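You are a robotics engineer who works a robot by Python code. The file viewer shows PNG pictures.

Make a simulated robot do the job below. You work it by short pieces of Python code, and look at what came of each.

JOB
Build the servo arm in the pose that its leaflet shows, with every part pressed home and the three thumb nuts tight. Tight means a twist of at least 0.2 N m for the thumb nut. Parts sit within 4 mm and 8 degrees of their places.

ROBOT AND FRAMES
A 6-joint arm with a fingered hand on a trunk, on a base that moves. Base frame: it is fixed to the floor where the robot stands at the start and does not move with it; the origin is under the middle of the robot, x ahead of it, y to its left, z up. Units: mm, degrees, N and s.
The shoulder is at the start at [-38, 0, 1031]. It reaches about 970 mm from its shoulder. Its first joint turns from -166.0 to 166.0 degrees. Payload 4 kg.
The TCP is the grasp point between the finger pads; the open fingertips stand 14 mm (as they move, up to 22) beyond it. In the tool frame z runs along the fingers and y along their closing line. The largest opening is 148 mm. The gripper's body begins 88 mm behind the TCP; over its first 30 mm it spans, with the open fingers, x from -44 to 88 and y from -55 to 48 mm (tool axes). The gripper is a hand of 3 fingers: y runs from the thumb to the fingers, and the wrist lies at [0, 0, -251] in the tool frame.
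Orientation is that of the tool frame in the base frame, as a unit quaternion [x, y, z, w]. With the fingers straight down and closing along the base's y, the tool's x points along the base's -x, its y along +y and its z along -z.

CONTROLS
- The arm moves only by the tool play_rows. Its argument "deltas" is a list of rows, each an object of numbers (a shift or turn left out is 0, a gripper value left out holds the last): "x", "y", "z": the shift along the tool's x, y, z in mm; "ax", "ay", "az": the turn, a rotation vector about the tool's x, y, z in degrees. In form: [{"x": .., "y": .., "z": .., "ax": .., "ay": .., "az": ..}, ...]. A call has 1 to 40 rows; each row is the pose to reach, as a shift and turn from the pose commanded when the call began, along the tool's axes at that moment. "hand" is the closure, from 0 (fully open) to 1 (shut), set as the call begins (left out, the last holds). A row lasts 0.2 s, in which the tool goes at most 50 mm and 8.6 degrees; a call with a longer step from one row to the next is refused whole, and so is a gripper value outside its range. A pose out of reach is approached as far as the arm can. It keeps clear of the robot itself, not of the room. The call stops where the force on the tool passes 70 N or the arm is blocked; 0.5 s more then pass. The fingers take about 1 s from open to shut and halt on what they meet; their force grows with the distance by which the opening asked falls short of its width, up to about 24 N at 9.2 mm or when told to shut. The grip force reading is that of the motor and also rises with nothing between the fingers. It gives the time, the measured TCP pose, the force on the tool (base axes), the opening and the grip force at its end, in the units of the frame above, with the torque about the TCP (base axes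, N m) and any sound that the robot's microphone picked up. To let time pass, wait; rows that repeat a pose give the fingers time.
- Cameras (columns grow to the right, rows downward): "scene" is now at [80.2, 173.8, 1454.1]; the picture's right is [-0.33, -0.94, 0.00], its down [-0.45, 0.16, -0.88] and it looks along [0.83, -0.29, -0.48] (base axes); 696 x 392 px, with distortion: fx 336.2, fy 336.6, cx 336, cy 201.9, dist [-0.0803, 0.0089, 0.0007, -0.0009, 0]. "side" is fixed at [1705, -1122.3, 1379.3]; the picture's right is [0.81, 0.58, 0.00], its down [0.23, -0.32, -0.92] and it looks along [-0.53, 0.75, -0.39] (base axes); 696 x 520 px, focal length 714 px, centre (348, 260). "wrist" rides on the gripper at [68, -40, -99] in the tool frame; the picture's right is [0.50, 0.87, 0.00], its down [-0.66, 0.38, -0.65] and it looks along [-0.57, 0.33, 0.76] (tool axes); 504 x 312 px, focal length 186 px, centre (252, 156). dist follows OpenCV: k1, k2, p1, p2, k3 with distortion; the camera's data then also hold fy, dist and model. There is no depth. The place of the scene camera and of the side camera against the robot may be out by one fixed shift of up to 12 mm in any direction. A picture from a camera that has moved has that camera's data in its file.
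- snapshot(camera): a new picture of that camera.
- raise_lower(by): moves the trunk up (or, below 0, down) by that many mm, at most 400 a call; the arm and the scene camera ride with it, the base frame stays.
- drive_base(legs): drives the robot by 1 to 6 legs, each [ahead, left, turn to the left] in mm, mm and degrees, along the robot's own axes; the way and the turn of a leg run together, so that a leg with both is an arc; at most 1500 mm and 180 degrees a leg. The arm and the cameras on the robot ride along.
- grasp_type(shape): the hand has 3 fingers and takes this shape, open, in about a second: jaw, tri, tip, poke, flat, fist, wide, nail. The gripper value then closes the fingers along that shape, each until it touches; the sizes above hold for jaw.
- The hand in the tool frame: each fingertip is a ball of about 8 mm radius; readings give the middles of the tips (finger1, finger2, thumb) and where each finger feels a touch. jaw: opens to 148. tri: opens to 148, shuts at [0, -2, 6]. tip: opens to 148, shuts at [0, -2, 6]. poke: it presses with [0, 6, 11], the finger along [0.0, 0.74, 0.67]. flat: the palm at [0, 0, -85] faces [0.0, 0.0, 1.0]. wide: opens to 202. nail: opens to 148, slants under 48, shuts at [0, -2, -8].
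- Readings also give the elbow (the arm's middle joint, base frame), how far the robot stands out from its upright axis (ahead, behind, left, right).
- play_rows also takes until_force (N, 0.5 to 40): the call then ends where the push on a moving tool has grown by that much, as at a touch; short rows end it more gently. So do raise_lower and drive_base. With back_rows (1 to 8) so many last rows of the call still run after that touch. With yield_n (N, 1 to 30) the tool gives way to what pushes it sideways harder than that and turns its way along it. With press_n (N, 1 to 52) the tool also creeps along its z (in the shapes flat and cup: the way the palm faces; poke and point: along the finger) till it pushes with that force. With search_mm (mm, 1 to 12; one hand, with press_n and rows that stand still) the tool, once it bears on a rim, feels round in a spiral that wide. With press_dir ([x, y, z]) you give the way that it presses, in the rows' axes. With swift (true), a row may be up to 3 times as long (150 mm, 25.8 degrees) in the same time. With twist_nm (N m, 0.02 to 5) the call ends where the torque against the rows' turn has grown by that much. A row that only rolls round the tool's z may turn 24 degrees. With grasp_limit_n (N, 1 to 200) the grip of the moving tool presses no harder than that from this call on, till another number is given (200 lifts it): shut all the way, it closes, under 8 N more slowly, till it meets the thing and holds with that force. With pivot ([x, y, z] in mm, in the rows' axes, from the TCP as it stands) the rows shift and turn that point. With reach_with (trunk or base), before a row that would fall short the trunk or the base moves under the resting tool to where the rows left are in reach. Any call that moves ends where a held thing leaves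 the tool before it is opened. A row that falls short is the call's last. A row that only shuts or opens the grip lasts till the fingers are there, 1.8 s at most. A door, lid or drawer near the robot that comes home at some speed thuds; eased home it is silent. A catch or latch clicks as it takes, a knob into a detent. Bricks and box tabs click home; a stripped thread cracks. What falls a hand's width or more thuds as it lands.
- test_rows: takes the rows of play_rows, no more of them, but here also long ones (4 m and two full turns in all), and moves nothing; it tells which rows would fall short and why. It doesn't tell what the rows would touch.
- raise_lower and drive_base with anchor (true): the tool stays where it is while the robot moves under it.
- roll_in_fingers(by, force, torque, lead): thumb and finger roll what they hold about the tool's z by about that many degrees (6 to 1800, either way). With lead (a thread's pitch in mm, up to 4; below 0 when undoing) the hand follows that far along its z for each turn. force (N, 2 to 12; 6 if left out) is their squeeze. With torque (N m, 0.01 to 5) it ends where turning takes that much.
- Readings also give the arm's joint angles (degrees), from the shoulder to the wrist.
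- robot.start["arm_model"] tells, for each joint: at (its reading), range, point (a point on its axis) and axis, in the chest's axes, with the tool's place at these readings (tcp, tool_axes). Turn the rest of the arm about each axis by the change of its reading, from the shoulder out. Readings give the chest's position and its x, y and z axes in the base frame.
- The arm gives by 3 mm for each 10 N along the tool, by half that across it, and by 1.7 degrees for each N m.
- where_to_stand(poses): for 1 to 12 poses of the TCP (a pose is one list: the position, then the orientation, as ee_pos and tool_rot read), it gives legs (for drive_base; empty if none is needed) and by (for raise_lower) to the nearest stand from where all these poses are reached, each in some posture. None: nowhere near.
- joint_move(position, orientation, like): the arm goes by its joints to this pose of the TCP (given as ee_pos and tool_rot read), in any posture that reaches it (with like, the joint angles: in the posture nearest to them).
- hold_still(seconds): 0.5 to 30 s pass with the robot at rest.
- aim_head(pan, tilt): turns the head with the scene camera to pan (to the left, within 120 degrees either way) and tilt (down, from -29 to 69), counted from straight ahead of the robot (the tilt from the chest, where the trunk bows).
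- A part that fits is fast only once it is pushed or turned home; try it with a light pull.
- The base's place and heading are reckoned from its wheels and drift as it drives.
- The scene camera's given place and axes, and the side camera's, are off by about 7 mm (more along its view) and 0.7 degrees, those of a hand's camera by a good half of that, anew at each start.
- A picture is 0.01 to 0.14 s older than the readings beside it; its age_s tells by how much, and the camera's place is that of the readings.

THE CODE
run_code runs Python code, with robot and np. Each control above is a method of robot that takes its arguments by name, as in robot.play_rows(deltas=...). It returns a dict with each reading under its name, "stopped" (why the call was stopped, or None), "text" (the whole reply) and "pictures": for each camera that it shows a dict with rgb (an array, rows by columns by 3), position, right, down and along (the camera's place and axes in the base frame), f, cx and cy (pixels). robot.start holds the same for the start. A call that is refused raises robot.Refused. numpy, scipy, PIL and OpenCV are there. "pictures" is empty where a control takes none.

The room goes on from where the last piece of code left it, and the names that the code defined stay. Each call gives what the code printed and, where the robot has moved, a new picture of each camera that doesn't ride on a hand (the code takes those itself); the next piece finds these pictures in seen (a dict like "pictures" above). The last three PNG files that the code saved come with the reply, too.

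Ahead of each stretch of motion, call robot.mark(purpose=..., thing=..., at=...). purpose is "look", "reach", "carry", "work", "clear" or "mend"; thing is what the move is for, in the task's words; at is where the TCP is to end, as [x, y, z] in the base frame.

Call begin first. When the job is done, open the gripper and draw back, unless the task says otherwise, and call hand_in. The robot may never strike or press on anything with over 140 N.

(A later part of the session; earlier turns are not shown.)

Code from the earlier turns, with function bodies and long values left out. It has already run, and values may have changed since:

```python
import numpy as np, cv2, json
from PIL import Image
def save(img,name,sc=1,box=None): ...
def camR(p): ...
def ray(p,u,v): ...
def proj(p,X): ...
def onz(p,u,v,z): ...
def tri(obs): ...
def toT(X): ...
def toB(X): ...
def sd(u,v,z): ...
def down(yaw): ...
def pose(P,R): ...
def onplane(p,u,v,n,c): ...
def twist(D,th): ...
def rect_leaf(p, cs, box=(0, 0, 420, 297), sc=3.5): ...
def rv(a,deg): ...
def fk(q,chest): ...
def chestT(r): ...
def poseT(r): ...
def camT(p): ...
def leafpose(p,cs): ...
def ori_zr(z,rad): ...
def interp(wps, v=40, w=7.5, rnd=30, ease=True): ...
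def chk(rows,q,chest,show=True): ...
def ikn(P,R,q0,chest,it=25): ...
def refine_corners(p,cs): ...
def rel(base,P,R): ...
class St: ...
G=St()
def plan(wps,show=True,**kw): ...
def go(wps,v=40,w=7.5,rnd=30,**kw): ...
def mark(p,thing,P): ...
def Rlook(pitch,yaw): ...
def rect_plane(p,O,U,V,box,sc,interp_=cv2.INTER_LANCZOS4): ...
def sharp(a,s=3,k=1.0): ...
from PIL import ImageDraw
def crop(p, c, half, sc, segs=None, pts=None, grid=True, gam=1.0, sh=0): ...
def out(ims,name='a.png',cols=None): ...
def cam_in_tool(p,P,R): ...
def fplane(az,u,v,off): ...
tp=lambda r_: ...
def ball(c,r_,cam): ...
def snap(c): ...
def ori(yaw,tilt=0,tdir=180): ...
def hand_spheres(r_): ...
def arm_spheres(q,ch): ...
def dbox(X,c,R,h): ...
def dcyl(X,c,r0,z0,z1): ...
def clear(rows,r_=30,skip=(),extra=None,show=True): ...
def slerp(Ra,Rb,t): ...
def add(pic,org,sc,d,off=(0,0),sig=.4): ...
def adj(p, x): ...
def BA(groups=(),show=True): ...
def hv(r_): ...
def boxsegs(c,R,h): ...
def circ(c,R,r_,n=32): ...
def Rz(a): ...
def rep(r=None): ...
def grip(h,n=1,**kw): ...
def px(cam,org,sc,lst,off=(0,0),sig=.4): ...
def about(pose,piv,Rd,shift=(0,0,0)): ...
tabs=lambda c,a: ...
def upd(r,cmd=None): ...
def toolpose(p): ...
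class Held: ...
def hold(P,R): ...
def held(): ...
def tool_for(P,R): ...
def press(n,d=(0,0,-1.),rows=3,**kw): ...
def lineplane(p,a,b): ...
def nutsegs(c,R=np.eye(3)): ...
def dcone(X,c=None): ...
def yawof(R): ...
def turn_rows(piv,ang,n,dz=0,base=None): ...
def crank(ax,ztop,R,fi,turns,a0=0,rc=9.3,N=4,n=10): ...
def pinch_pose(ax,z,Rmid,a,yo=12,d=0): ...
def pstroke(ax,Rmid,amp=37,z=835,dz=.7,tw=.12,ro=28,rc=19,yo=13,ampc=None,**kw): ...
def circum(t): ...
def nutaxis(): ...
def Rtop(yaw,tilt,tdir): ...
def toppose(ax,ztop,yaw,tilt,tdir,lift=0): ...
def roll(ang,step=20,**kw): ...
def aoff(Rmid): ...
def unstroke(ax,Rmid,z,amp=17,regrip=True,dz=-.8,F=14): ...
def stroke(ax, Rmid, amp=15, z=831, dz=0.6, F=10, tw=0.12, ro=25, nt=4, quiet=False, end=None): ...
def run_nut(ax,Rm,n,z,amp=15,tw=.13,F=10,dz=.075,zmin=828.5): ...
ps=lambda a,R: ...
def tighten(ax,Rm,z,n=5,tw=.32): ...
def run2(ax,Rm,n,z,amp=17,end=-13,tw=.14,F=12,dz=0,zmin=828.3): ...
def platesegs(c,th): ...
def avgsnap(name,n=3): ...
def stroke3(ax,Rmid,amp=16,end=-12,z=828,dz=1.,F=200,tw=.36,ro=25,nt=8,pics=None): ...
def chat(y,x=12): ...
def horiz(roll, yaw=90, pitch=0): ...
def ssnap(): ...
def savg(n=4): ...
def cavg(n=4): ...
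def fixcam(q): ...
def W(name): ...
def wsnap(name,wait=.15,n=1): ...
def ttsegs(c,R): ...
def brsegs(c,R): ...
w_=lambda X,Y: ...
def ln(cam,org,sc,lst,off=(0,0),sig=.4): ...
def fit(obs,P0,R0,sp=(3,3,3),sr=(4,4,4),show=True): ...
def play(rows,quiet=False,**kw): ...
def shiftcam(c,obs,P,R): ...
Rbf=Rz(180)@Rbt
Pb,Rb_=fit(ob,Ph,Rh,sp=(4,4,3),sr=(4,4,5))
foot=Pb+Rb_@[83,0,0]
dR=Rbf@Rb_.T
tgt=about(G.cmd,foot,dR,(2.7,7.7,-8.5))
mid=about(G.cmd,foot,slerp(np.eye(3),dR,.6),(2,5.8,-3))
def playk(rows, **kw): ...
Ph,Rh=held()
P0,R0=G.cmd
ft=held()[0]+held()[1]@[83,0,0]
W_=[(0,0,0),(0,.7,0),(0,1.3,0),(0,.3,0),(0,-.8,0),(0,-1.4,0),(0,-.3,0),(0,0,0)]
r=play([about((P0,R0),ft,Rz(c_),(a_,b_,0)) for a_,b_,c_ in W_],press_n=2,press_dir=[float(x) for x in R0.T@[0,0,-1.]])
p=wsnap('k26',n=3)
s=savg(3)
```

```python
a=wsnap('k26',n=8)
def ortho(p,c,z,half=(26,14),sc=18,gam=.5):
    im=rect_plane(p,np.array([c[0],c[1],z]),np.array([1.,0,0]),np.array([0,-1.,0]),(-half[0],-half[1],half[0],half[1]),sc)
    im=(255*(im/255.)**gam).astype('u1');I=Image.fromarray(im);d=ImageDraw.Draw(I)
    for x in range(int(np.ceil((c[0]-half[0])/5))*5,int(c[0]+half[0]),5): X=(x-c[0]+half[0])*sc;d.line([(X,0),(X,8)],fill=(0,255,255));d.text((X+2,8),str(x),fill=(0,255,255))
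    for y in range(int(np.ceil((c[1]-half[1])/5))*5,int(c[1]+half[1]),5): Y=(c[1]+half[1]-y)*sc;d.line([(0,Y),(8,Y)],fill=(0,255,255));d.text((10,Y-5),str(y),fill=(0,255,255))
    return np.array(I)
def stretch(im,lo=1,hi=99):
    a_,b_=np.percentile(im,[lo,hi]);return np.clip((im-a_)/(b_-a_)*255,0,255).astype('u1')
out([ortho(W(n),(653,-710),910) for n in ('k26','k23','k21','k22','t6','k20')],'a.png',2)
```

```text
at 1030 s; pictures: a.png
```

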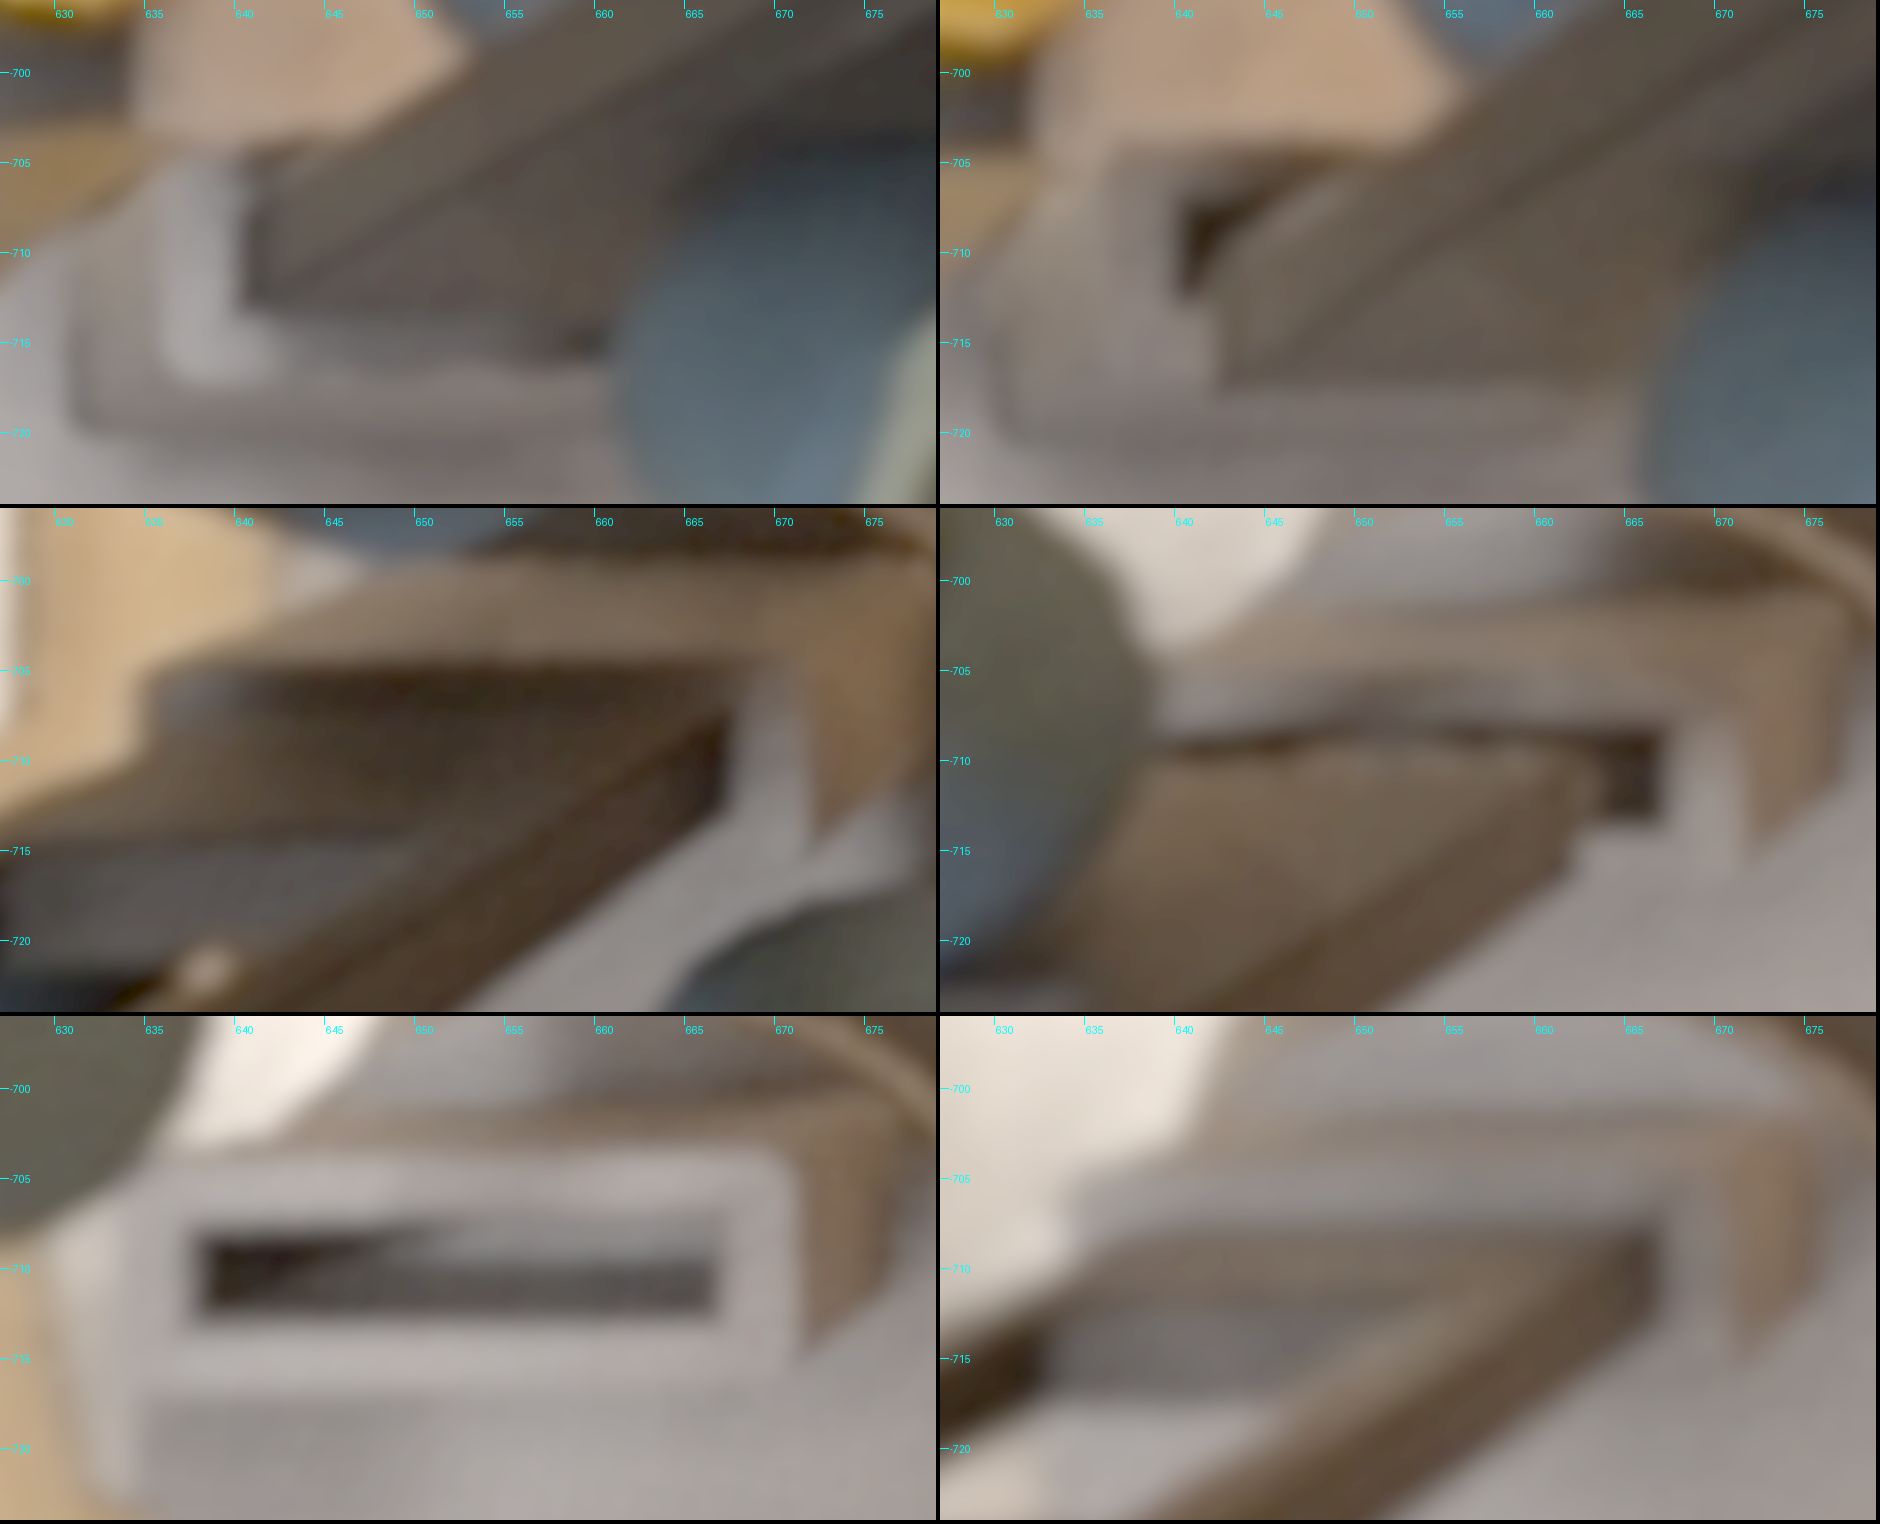

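```python
P0,R0=G.cmd;P1=P0+[-1.1,-.4,0]
playk([(P0+[0,0,2.5],R0),(P1+[0,0,3],R0)],quiet=True)
pa=wsnap('k27',n=2,wait=0)
r=play([(P1+[0,0,3-2*k],R0) for k in range(1,14)],until_force=3);print(r['fingertips'])
p=wsnap('k28',n=4);s=savg(3)
out([ortho(pa,(653,-710),910),ortho(p,(653,-710),910),crop(s,(362,200),(24,30),12,gam=.6)],'a.png',2)
```

```text
t=1031.5 P=[ 654.8 -705.9  944.3] err=[0. 0. 0.] [0. 0. 0.] F=[ 0.1 -0.   0.3] Tq=[ 0.04  0.04 -0.05] open=12.1 gf=7.7 q=[-22.  70.  29.  -2.  80. -67.] | touch: [-, [-1.7, -0.2, 4.0], [-0.1, -8.7, 4.4]] | stopped in row 4: the force on the tool changed by as much as was asked; the commanded pose now lies on the row's line, as far along as the tool got
[[8.6, 3.1, 3.7], [-4.5, 3.1, 3.7], [0.4, -14.2, 5.4]]
crop origin 338 170 sc 12
at 1031 s; pictures: scene, side, a.png
```

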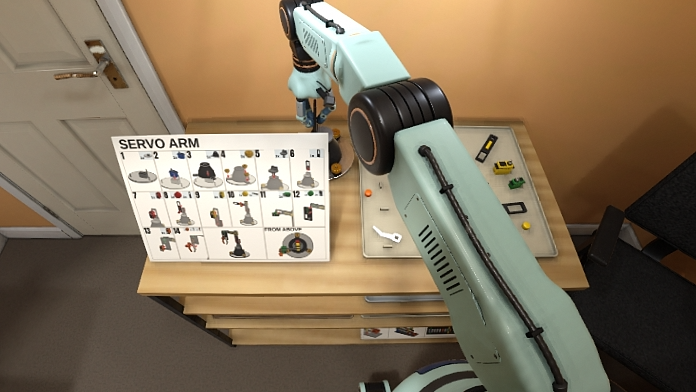

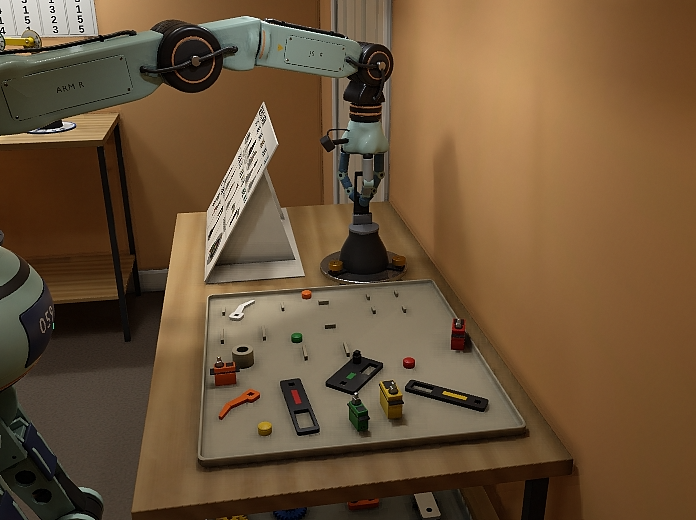

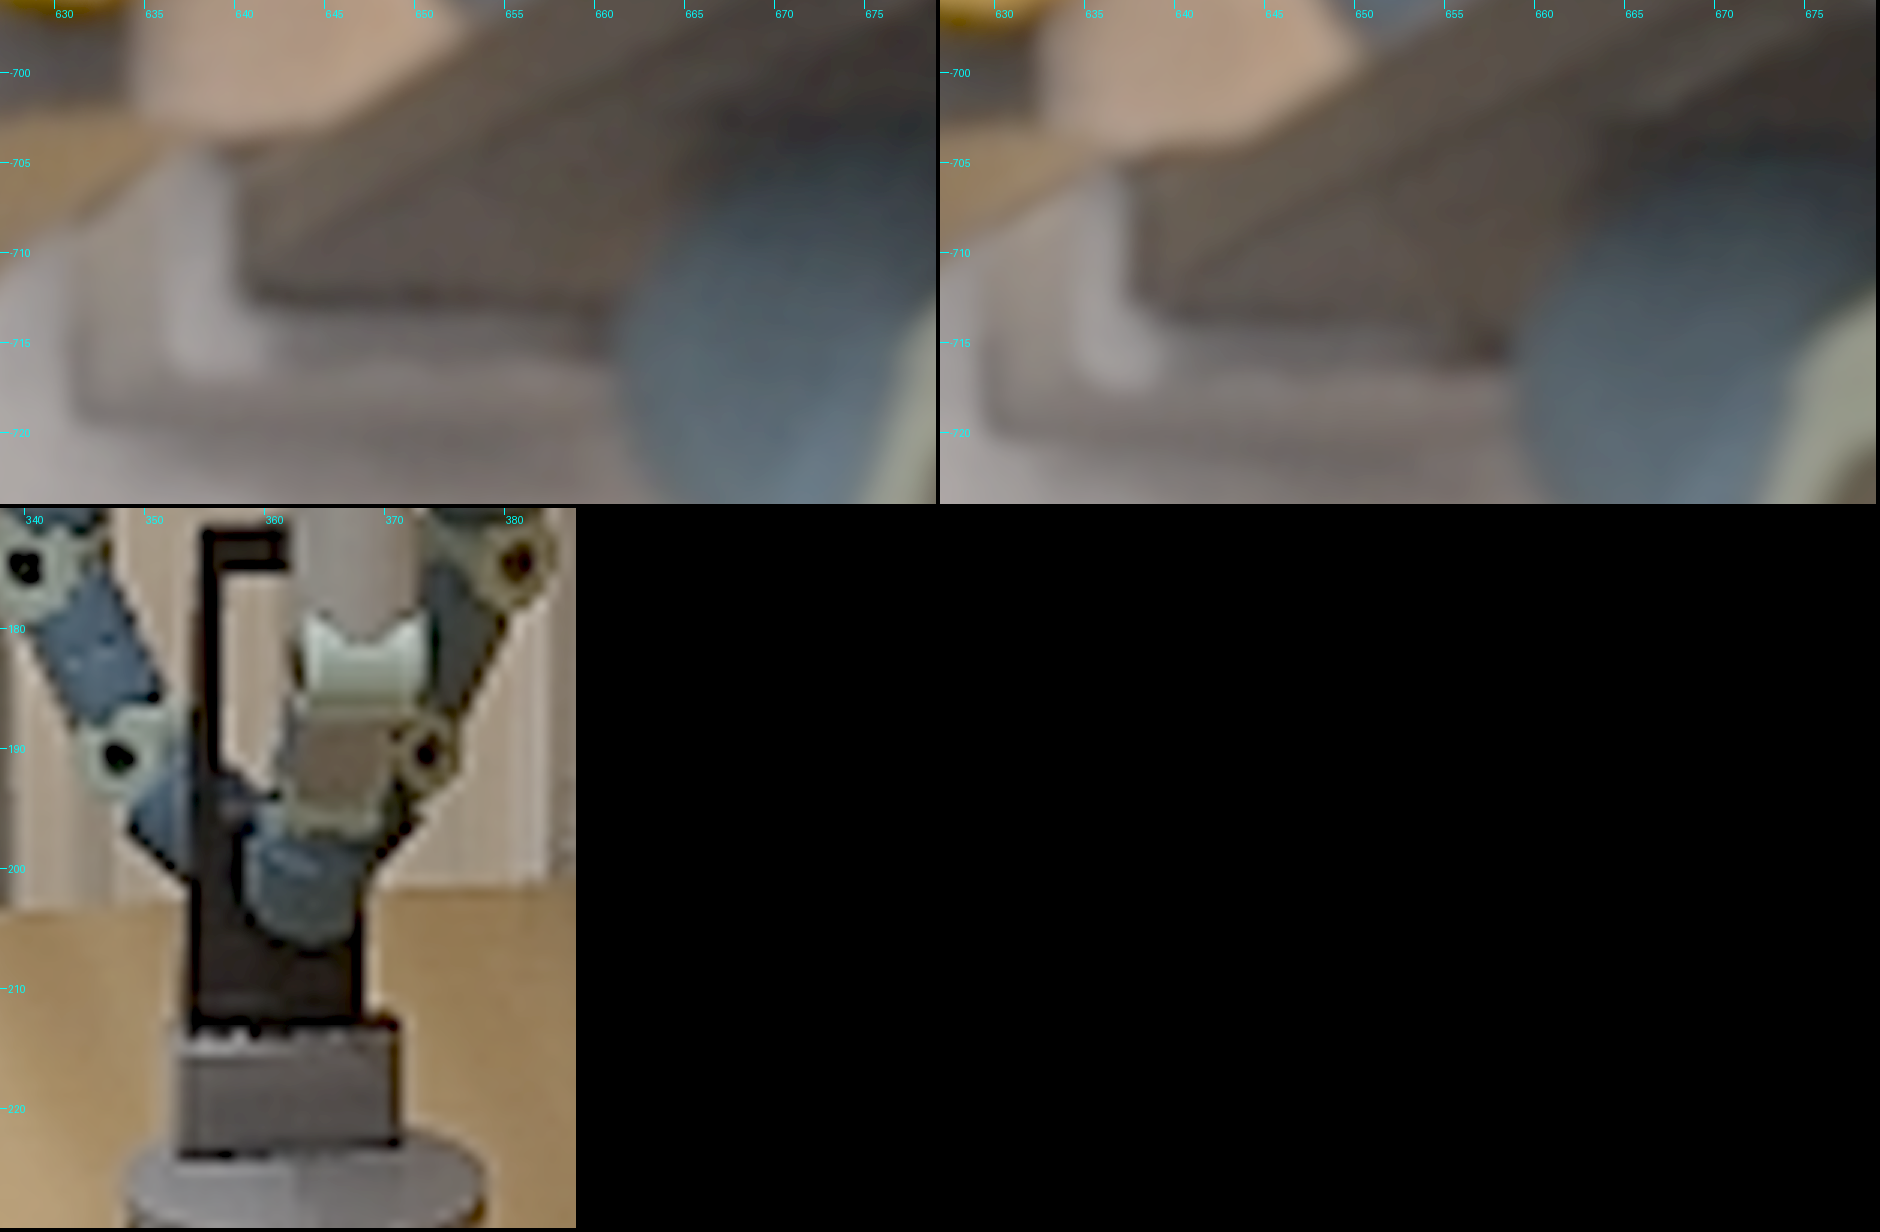

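```python
a=W('k28')
out([ortho(a,(655,-710),993.3,sc=30,gam=.45,half=(24,10)),ortho(W('t6'),(653,-710),910,sc=30,half=(24,10),gam=1.0),ortho(a,(653,-712),910,sc=30,half=(24,10),gam=.6)],'a.png',1)
```

```text
at 1031 s; pictures: a.png
```

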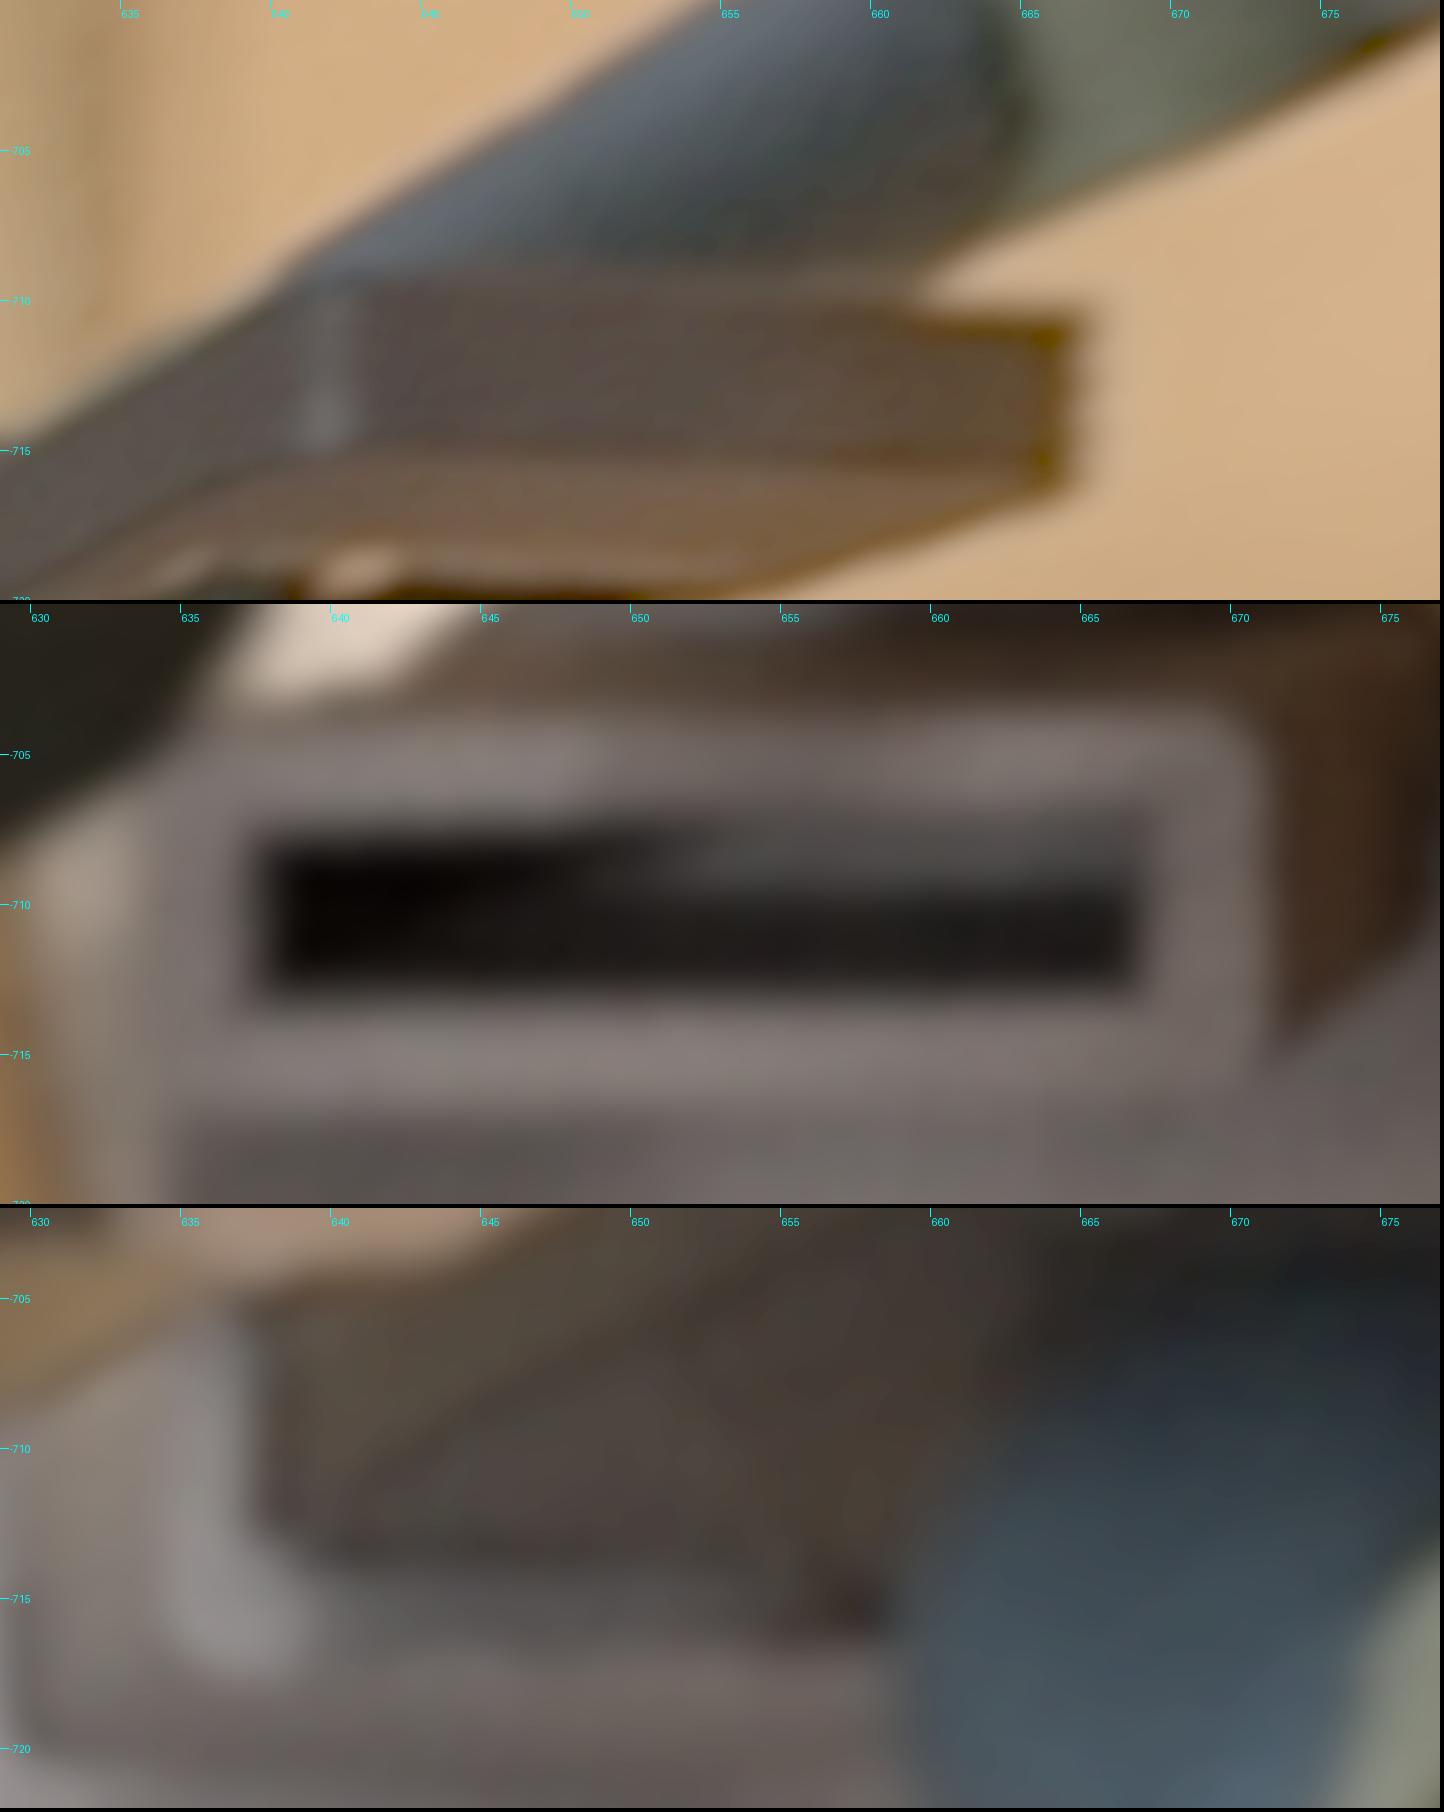

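```python
P0,R0=G.cmd;P1,R1=about((P0,R0),[638.5,-710.5,910],Rz(3),(1.2,0,0))
playk([(P0+[0,0,2.5],R0),(P1+[0,0,3],R1)],quiet=True)
r=play([(P1+[0,0,3-2*k],R1) for k in range(1,14)],until_force=3);print(r['fingertips'])
p=wsnap('k29',n=4);s=savg(3)
out([ortho(p,(653,-710),910),crop(s,(362,200),(24,30),12,gam=.6)],'a.png',2)
```

```text
t=1033.5 P=[ 656.3 -705.2  943.2] err=[0. 0. 0.] [0. 0. 0.] F=[ 2.1 -0.4  0.5] Tq=[-0.02 -0.01 -0.02] open=11.0 gf=6.8 q=[-22.  70.  27.  -2.  80. -70.] | touch: [-, [-2.0, 0.3, 4.0], [0.4, -7.7, 4.2]] | stopped in row 4: the force on the tool changed by as much as was asked; the commanded pose now lies on the row's line, as far along as the tool got
[[8.6, 3.1, 3.7], [-4.6, 3.9, 3.7], [0.4, -14.2, 5.4]]
crop origin 338 170 sc 12
at 1034 s; pictures: scene, side, a.png
```

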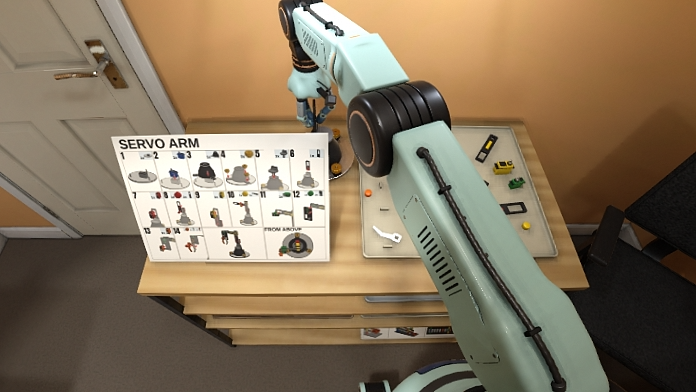

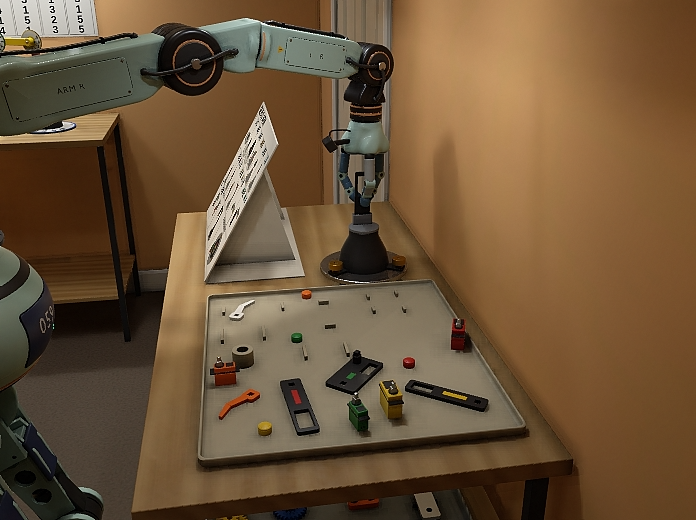

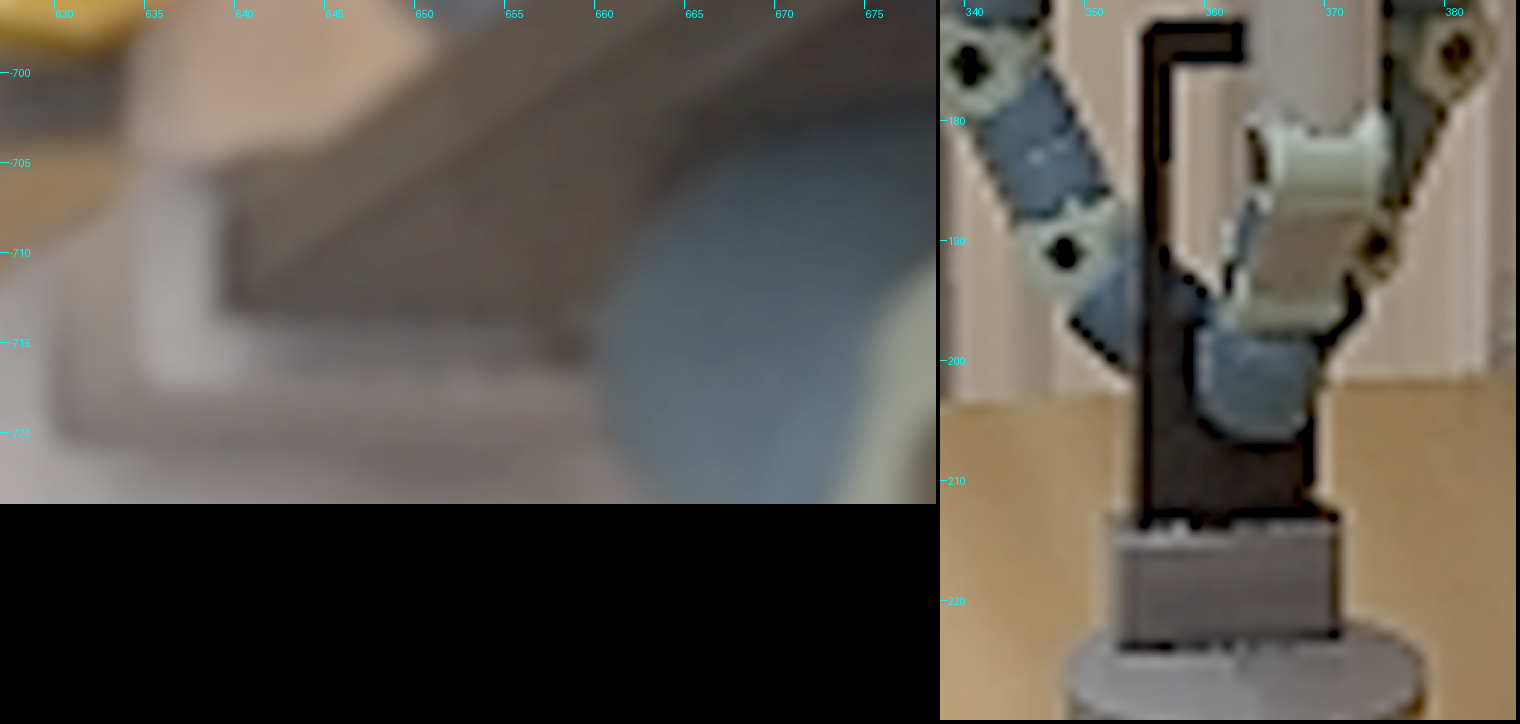

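```python
P0,R0=G.cmd
W_=[(0,0,0),(.5,0,0),(.6,-.6,0),(0,-1,0),(-.6,-.5,0),(-.4,.4,0),(.3,.6,0),(.3,0,0)]
r=play([(P0+[a_,b_,0],R0) for a_,b_,c_ in W_],press_n=3.5,press_dir=[float(x) for x in R0.T@[0,0,-1.]]);print(r['fingertips'])
p=wsnap('k30',n=4);s=savg(3)
out([ortho(p,(653,-710),910),crop(s,(362,200),(24,30),12,gam=.6)],'a.png',2)
```

```text
t=1035.5 P=[ 656.8 -705.5  940.5] err=[0. 0. 0.] [0. 0. 0.] F=[0.6 0.6 0.8] Tq=[-0.01 -0.01  0.03] open=10.8 gf=7.4 q=[-22.  70.  28.  -2.  80. -70.] | touch: [-, [-1.7, 0.4, 4.3], [0.4, -9.0, 4.4]]
[[8.6, 3.1, 3.7], [-4.6, 3.9, 3.7], [0.4, -14.2, 5.4]]
crop origin 338 170 sc 12
at 1036 s; pictures: scene, side, a.png
```

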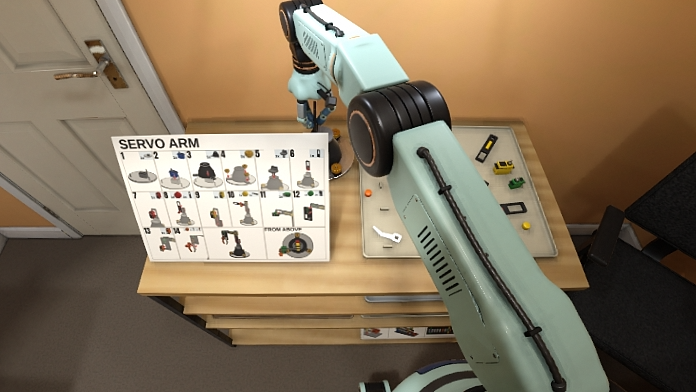

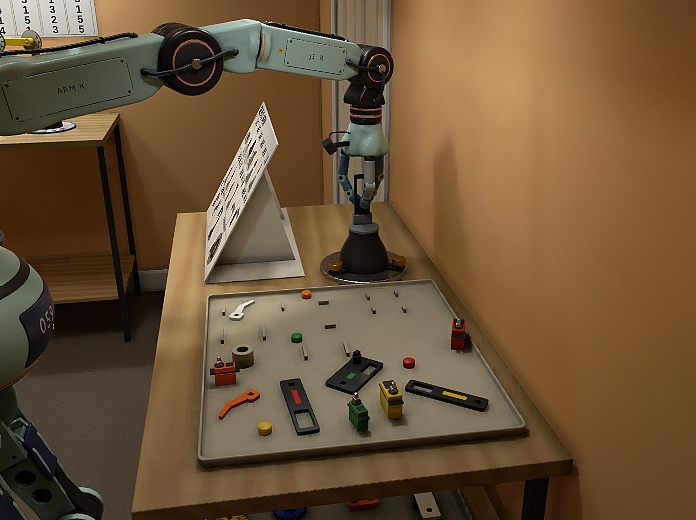

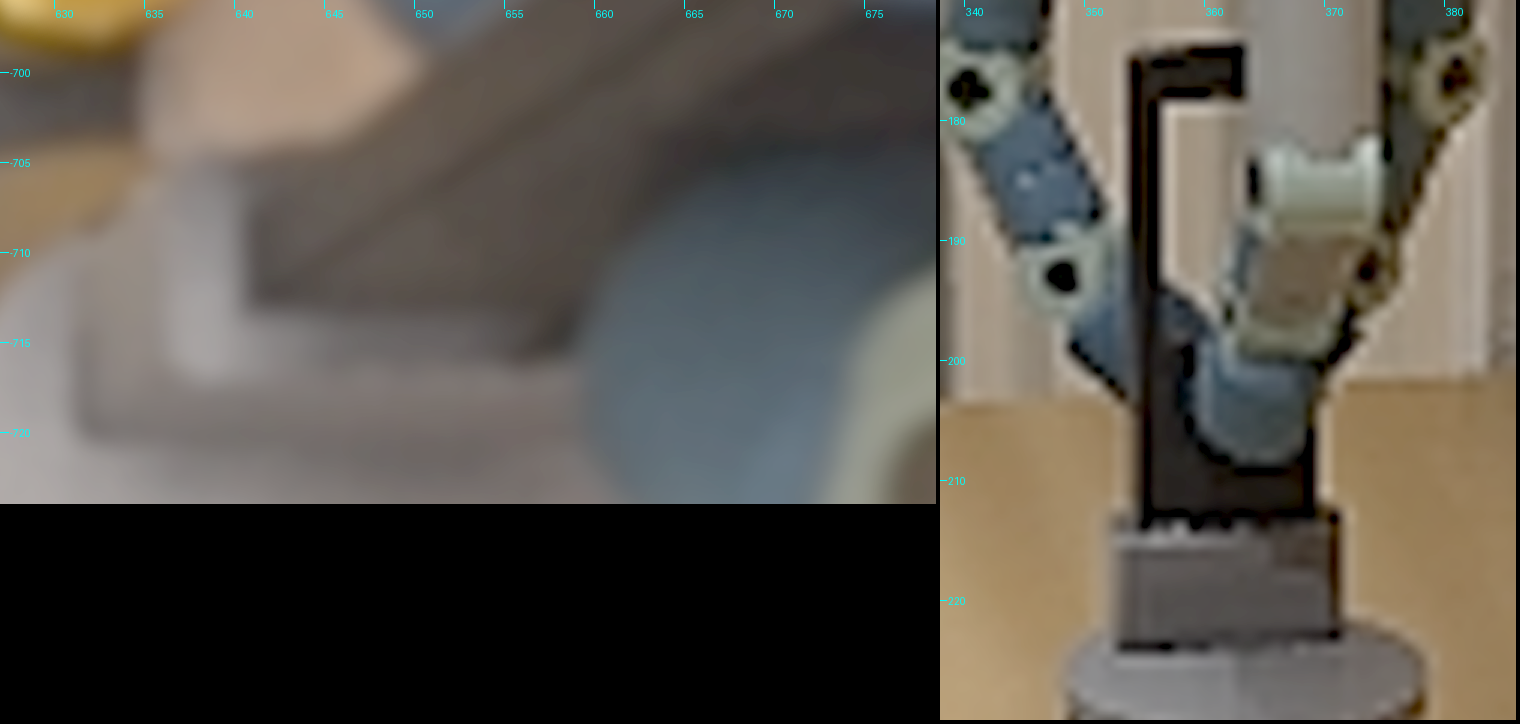

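```python
P0,R0=G.cmd
r=play([(P0-[0,0,2.5*k],R0) for k in range(1,9)],until_force=4);print(r['fingertips'])
for n in (4,7):
    if 'heard' in r['text']:break
    r=press(n,rows=3)
s=savg(3)
out([crop(s,(362,200),(24,30),12,gam=.6)],'a.png',2)
```

```text
t=1037.7 P=[ 656.5 -705.4  925.2] err=[0. 0. 0.] [0. 0. 0.] F=[-0.1 -0.6  1.8] Tq=[ 0.01 -0.    0.02] open=10.8 gf=6.8 q=[-22.  71.  28.  -2.  78. -70.] | touch: [-, [-2.2, 0.3, 3.9], [-0.4, -8.0, 4.9]] | stopped in row 8: the force on the tool changed by as much as was asked; the commanded pose now lies on the row's line, as far along as the tool got
[[8.6, 3.1, 3.7], [-4.6, 3.9, 3.7], [0.4, -14.2, 5.4]]
t=1038.5 P=[ 656.5 -705.4  924.8] err=[0. 0. 0.] [0. 0. 0.] F=[ 1.3 -0.1  3.1] Tq=[-0.01  0.   -0.06] open=10.9 gf=7.3 q=[-22.  71.  28.  -2.  78. -70.] | mean force: [0.44, 0.57, 2.84] | touch: [-, [-1.0, 0.6, 4.4], [0.2, -8.3, 5.5]]
t=1039.4 P=[ 657.4 -705.8  924.9] err=[0. 0. 0.] [0. 0. 0.] F=[0.5 0.2 6.3] Tq=[-0.04  0.01 -0.02] open=11.5 gf=7.2 q=[-22.  71.  28.  -2.  78. -70.] | mean force: [0.26, 0.38, 5.02] | touch: [-, [-0.9, 0.9, 4.1], [0.0, -8.1, 3.8]]
crop origin 338 170 sc 12
at 1039 s; pictures: scene, side, a.png
```

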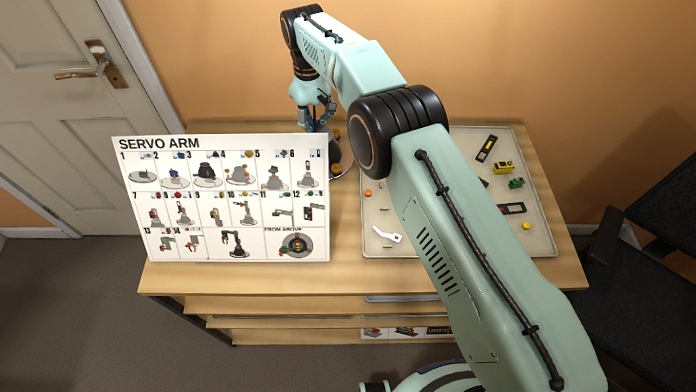

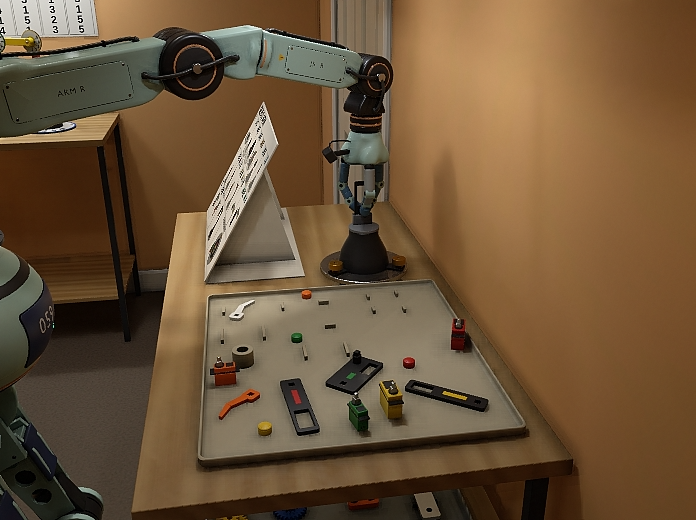

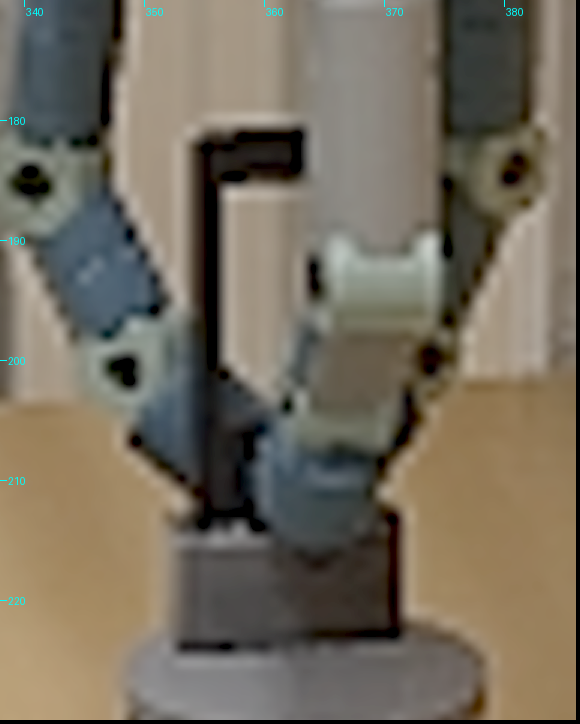

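```python
mark('work','bracket',G.P-[0,0,1])
for i,n in enumerate((10,14,19)):
    r=press(n,rows=3,**(dict(hand=1,grasp_limit_n=20) if i==0 else {}));print(r['fingertips'])
    if 'heard' in r['text'] or r['stopped']:break
s=savg(3)
out([crop(s,(362,200),(24,30),12,gam=.6)],'a.png',2)
```

```text
t=1040.2 P=[ 655.5 -705.3  922.2] err=[0. 0. 0.] [0. 0. 0.] F=[ 0.9  0.7 10.7] Tq=[-0.03  0.   -0.03] open=12.0 gf=19.8 q=[-22.  72.  28.  -2.  78. -70.] | mean force: [0.38, 0.86, 7.8] | touch: [-, -, [0.3, -8.1, 4.2]]
[[7.2, 4.0, 2.8], [-3.5, 3.7, 4.4], [0.8, -12.2, 4.4]]
t=1041.0 P=[ 655.6 -705.2  922. ] err=[0. 0. 0.] [0. 0. 0.] F=[ 1.1 -0.  14.8] Tq=[-0.04 -0.03 -0.02] open=12.1 gf=19.9 q=[-22.  72.  28.  -2.  78. -70.] | mean force: [0.05, 0.8, 12.39] | touch: [-, -, [-0.2, -8.0, 4.4]]
[[7.2, 4.0, 2.8], [-3.4, 4.0, 2.8], [0.8, -12.2, 4.4]]
t=1041.8 P=[ 655.7 -705.2  921.7] err=[0. 0. 0.] [0. 0. 0.] F=[ 0.8 -0.2 18.6] Tq=[-0.07  0.03 -0.02] open=11.6 gf=19.7 q=[-22.  72.  28.  -2.  78. -70.] | mean force: [0.38, 0.92, 16.48] | touch: [-, -, [0.4, -8.0, 4.4]]
[[7.2, 4.0, 2.8], [-3.4, 4.0, 2.8], [0.8, -12.2, 4.4]]
crop origin 338 170 sc 12
at 1042 s; pictures: scene, side, a.png
```

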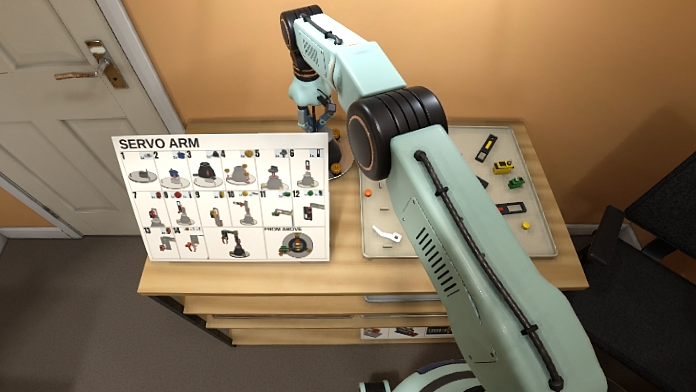

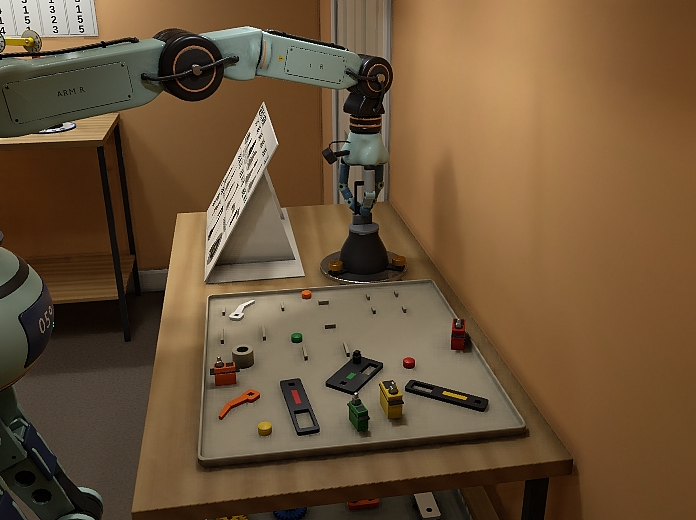

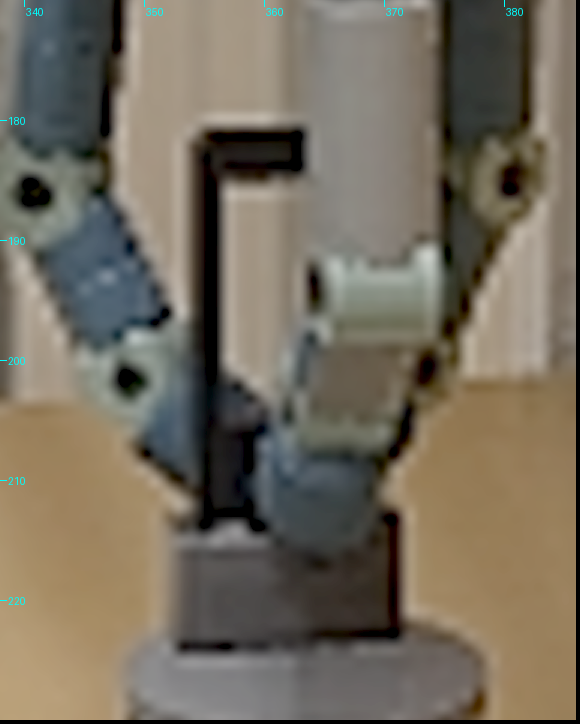

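```python
P0,R0=G.cmd;Pm=G.P.copy()
play([(Pm-[0,0,3],R0),(Pm+[0,0,1],R0),(Pm+[0,0,2],R0)],hand=hv(24),grasp_limit_n=200)
Ru=down(90.9)
Pt=np.array([654.3,-715.2,991.5])
rows=interp([G.cmd,(np.array([655,-706.5,965.]),Ru),(np.array([654.5,-707,993.]),Ru)],v=25,rnd=5);clear(rows,24)
play(rows,quiet=True)
p=wsnap('k31',n=2,wait=0)
play([(Pt+[0,5,2],Ru),(Pt+[0,1,1],Ru),(Pt,Ru)],hand=hv(11));print(G.r['fingertips'])
for i,n in enumerate((6,14,24,36)):
    r=press(n,rows=4);print(r['fingertips'])
    if 'heard' in r['text'] or r['stopped'] or np.linalg.norm(G.F[:2])>7:break
s2=savg(3)
out([ortho(p,(653,-710),975),crop(s2,(362,200),(24,30),12,gam=.6)],'a.png',2)
```

```text
t=1042.9 P=[ 656.8 -706.4  923.9] err=[ 1.1 -1.1  0.2] [0.2 0.4 0.1] F=[ 0.1  0.8 -0.8] Tq=[-0.02 -0.05 -0.01] open=32.9 gf=0.1 q=[-22.  71.  28.  -2.  78. -70.]
n 4 maxerr 0.01 qmin [-22.  62.  33.  -2.  75. -69.] qmax [-22.  68.  37.  -2.  78. -69.] end [-22.  62.  36.  -2.  78. -69.] maxstep [0. 4. 4. 0. 2. 0.]
{'cone': (40.0, 0, 31), 'tt': (14.8, 0, 31), 'br': (5.4, 1, 9)}
t=1045.3 P=[ 655.1 -714.9  990.5] err=[ 0.8  0.3 -1. ] [-0.1  0.   0.2] F=[ 0.1 -0.8  0.2] Tq=[-0.02  0.01 -0.03] open=6.8 gf=0.0 q=[-22.  62.  37.  -2.  77. -70.]
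[[7.6, 3.6, 4.0], [-6.5, 3.4, 3.6], [0.0, -9.7, 4.9]]
t=1046.6 P=[ 654.7 -715.1  991. ] err=[0. 0. 0.] [0. 0. 0.] F=[-0.1  0.   8.5] Tq=[ 0.01  0.01 -0.03] open=4.8 gf=0.0 q=[-22.  61.  38.  -2.  77. -70.] | mean force: [-0.31, -0.18, 6.15] | touch: [[8.1, 2.8, 14.5], [-9.0, 4.1, 15.1], -]
[[8.7, 4.7, 6.4], [-9.1, 4.8, 7.1], [0.0, -11.5, 5.7]]
t=1047.9 P=[ 655.  -715.5  990.7] err=[0. 0. 0.] [0. 0. 0.] F=[ 0.4  0.4 13.3] Tq=[ 0.08 -0.03 -0.01] open=5.5 gf=0.0 q=[-22.  61.  38.  -2.  76. -70.] | mean force: [-0.59, -0.62, 12.1] | touch: [[8.3, 4.2, 14.5], [-7.0, 4.5, 14.4], -]
[[9.8, 5.2, 6.1], [-9.1, 4.8, 7.1], [0.0, -11.5, 5.7]]
t=1049.2 P=[ 653.8 -715.7  989.9] err=[0. 0. 0.] [0. 0. 0.] F=[-0.9  0.8 23.8] Tq=[ 0.11  0.08 -0.01] open=6.1 gf=0.1 q=[-22.  61.  38.  -2.  76. -70.] | mean force: [-0.38, 0.02, 21.67] | touch: [[7.1, 2.7, 13.4], [-6.9, 4.9, 14.4], -]
[[7.8, 4.7, 4.7], [-8.8, 5.1, 5.2], [0.0, -11.5, 5.7]]
t=1050.2 P=[ 654.  -715.3  990. ] err=[0. 0. 0.] [0. 0. 0.] F=[-2.5  0.6 36.8] Tq=[0.11 0.07 0.  ] open=5.3 gf=0.1 q=[-22.  61.  38.  -2.  76. -70.] | mean force: [-1.15, -0.17, 33.15] | touch: [[7.9, 2.3, 14.4], [-6.5, 4.2, 13.4], -]
[[9.4, 4.6, 4.9], [-8.5, 3.3, 4.4], [0.0, -11.5, 5.7]]
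crop origin 338 170 sc 12
at 1050 s; pictures: scene, side, a.png
```

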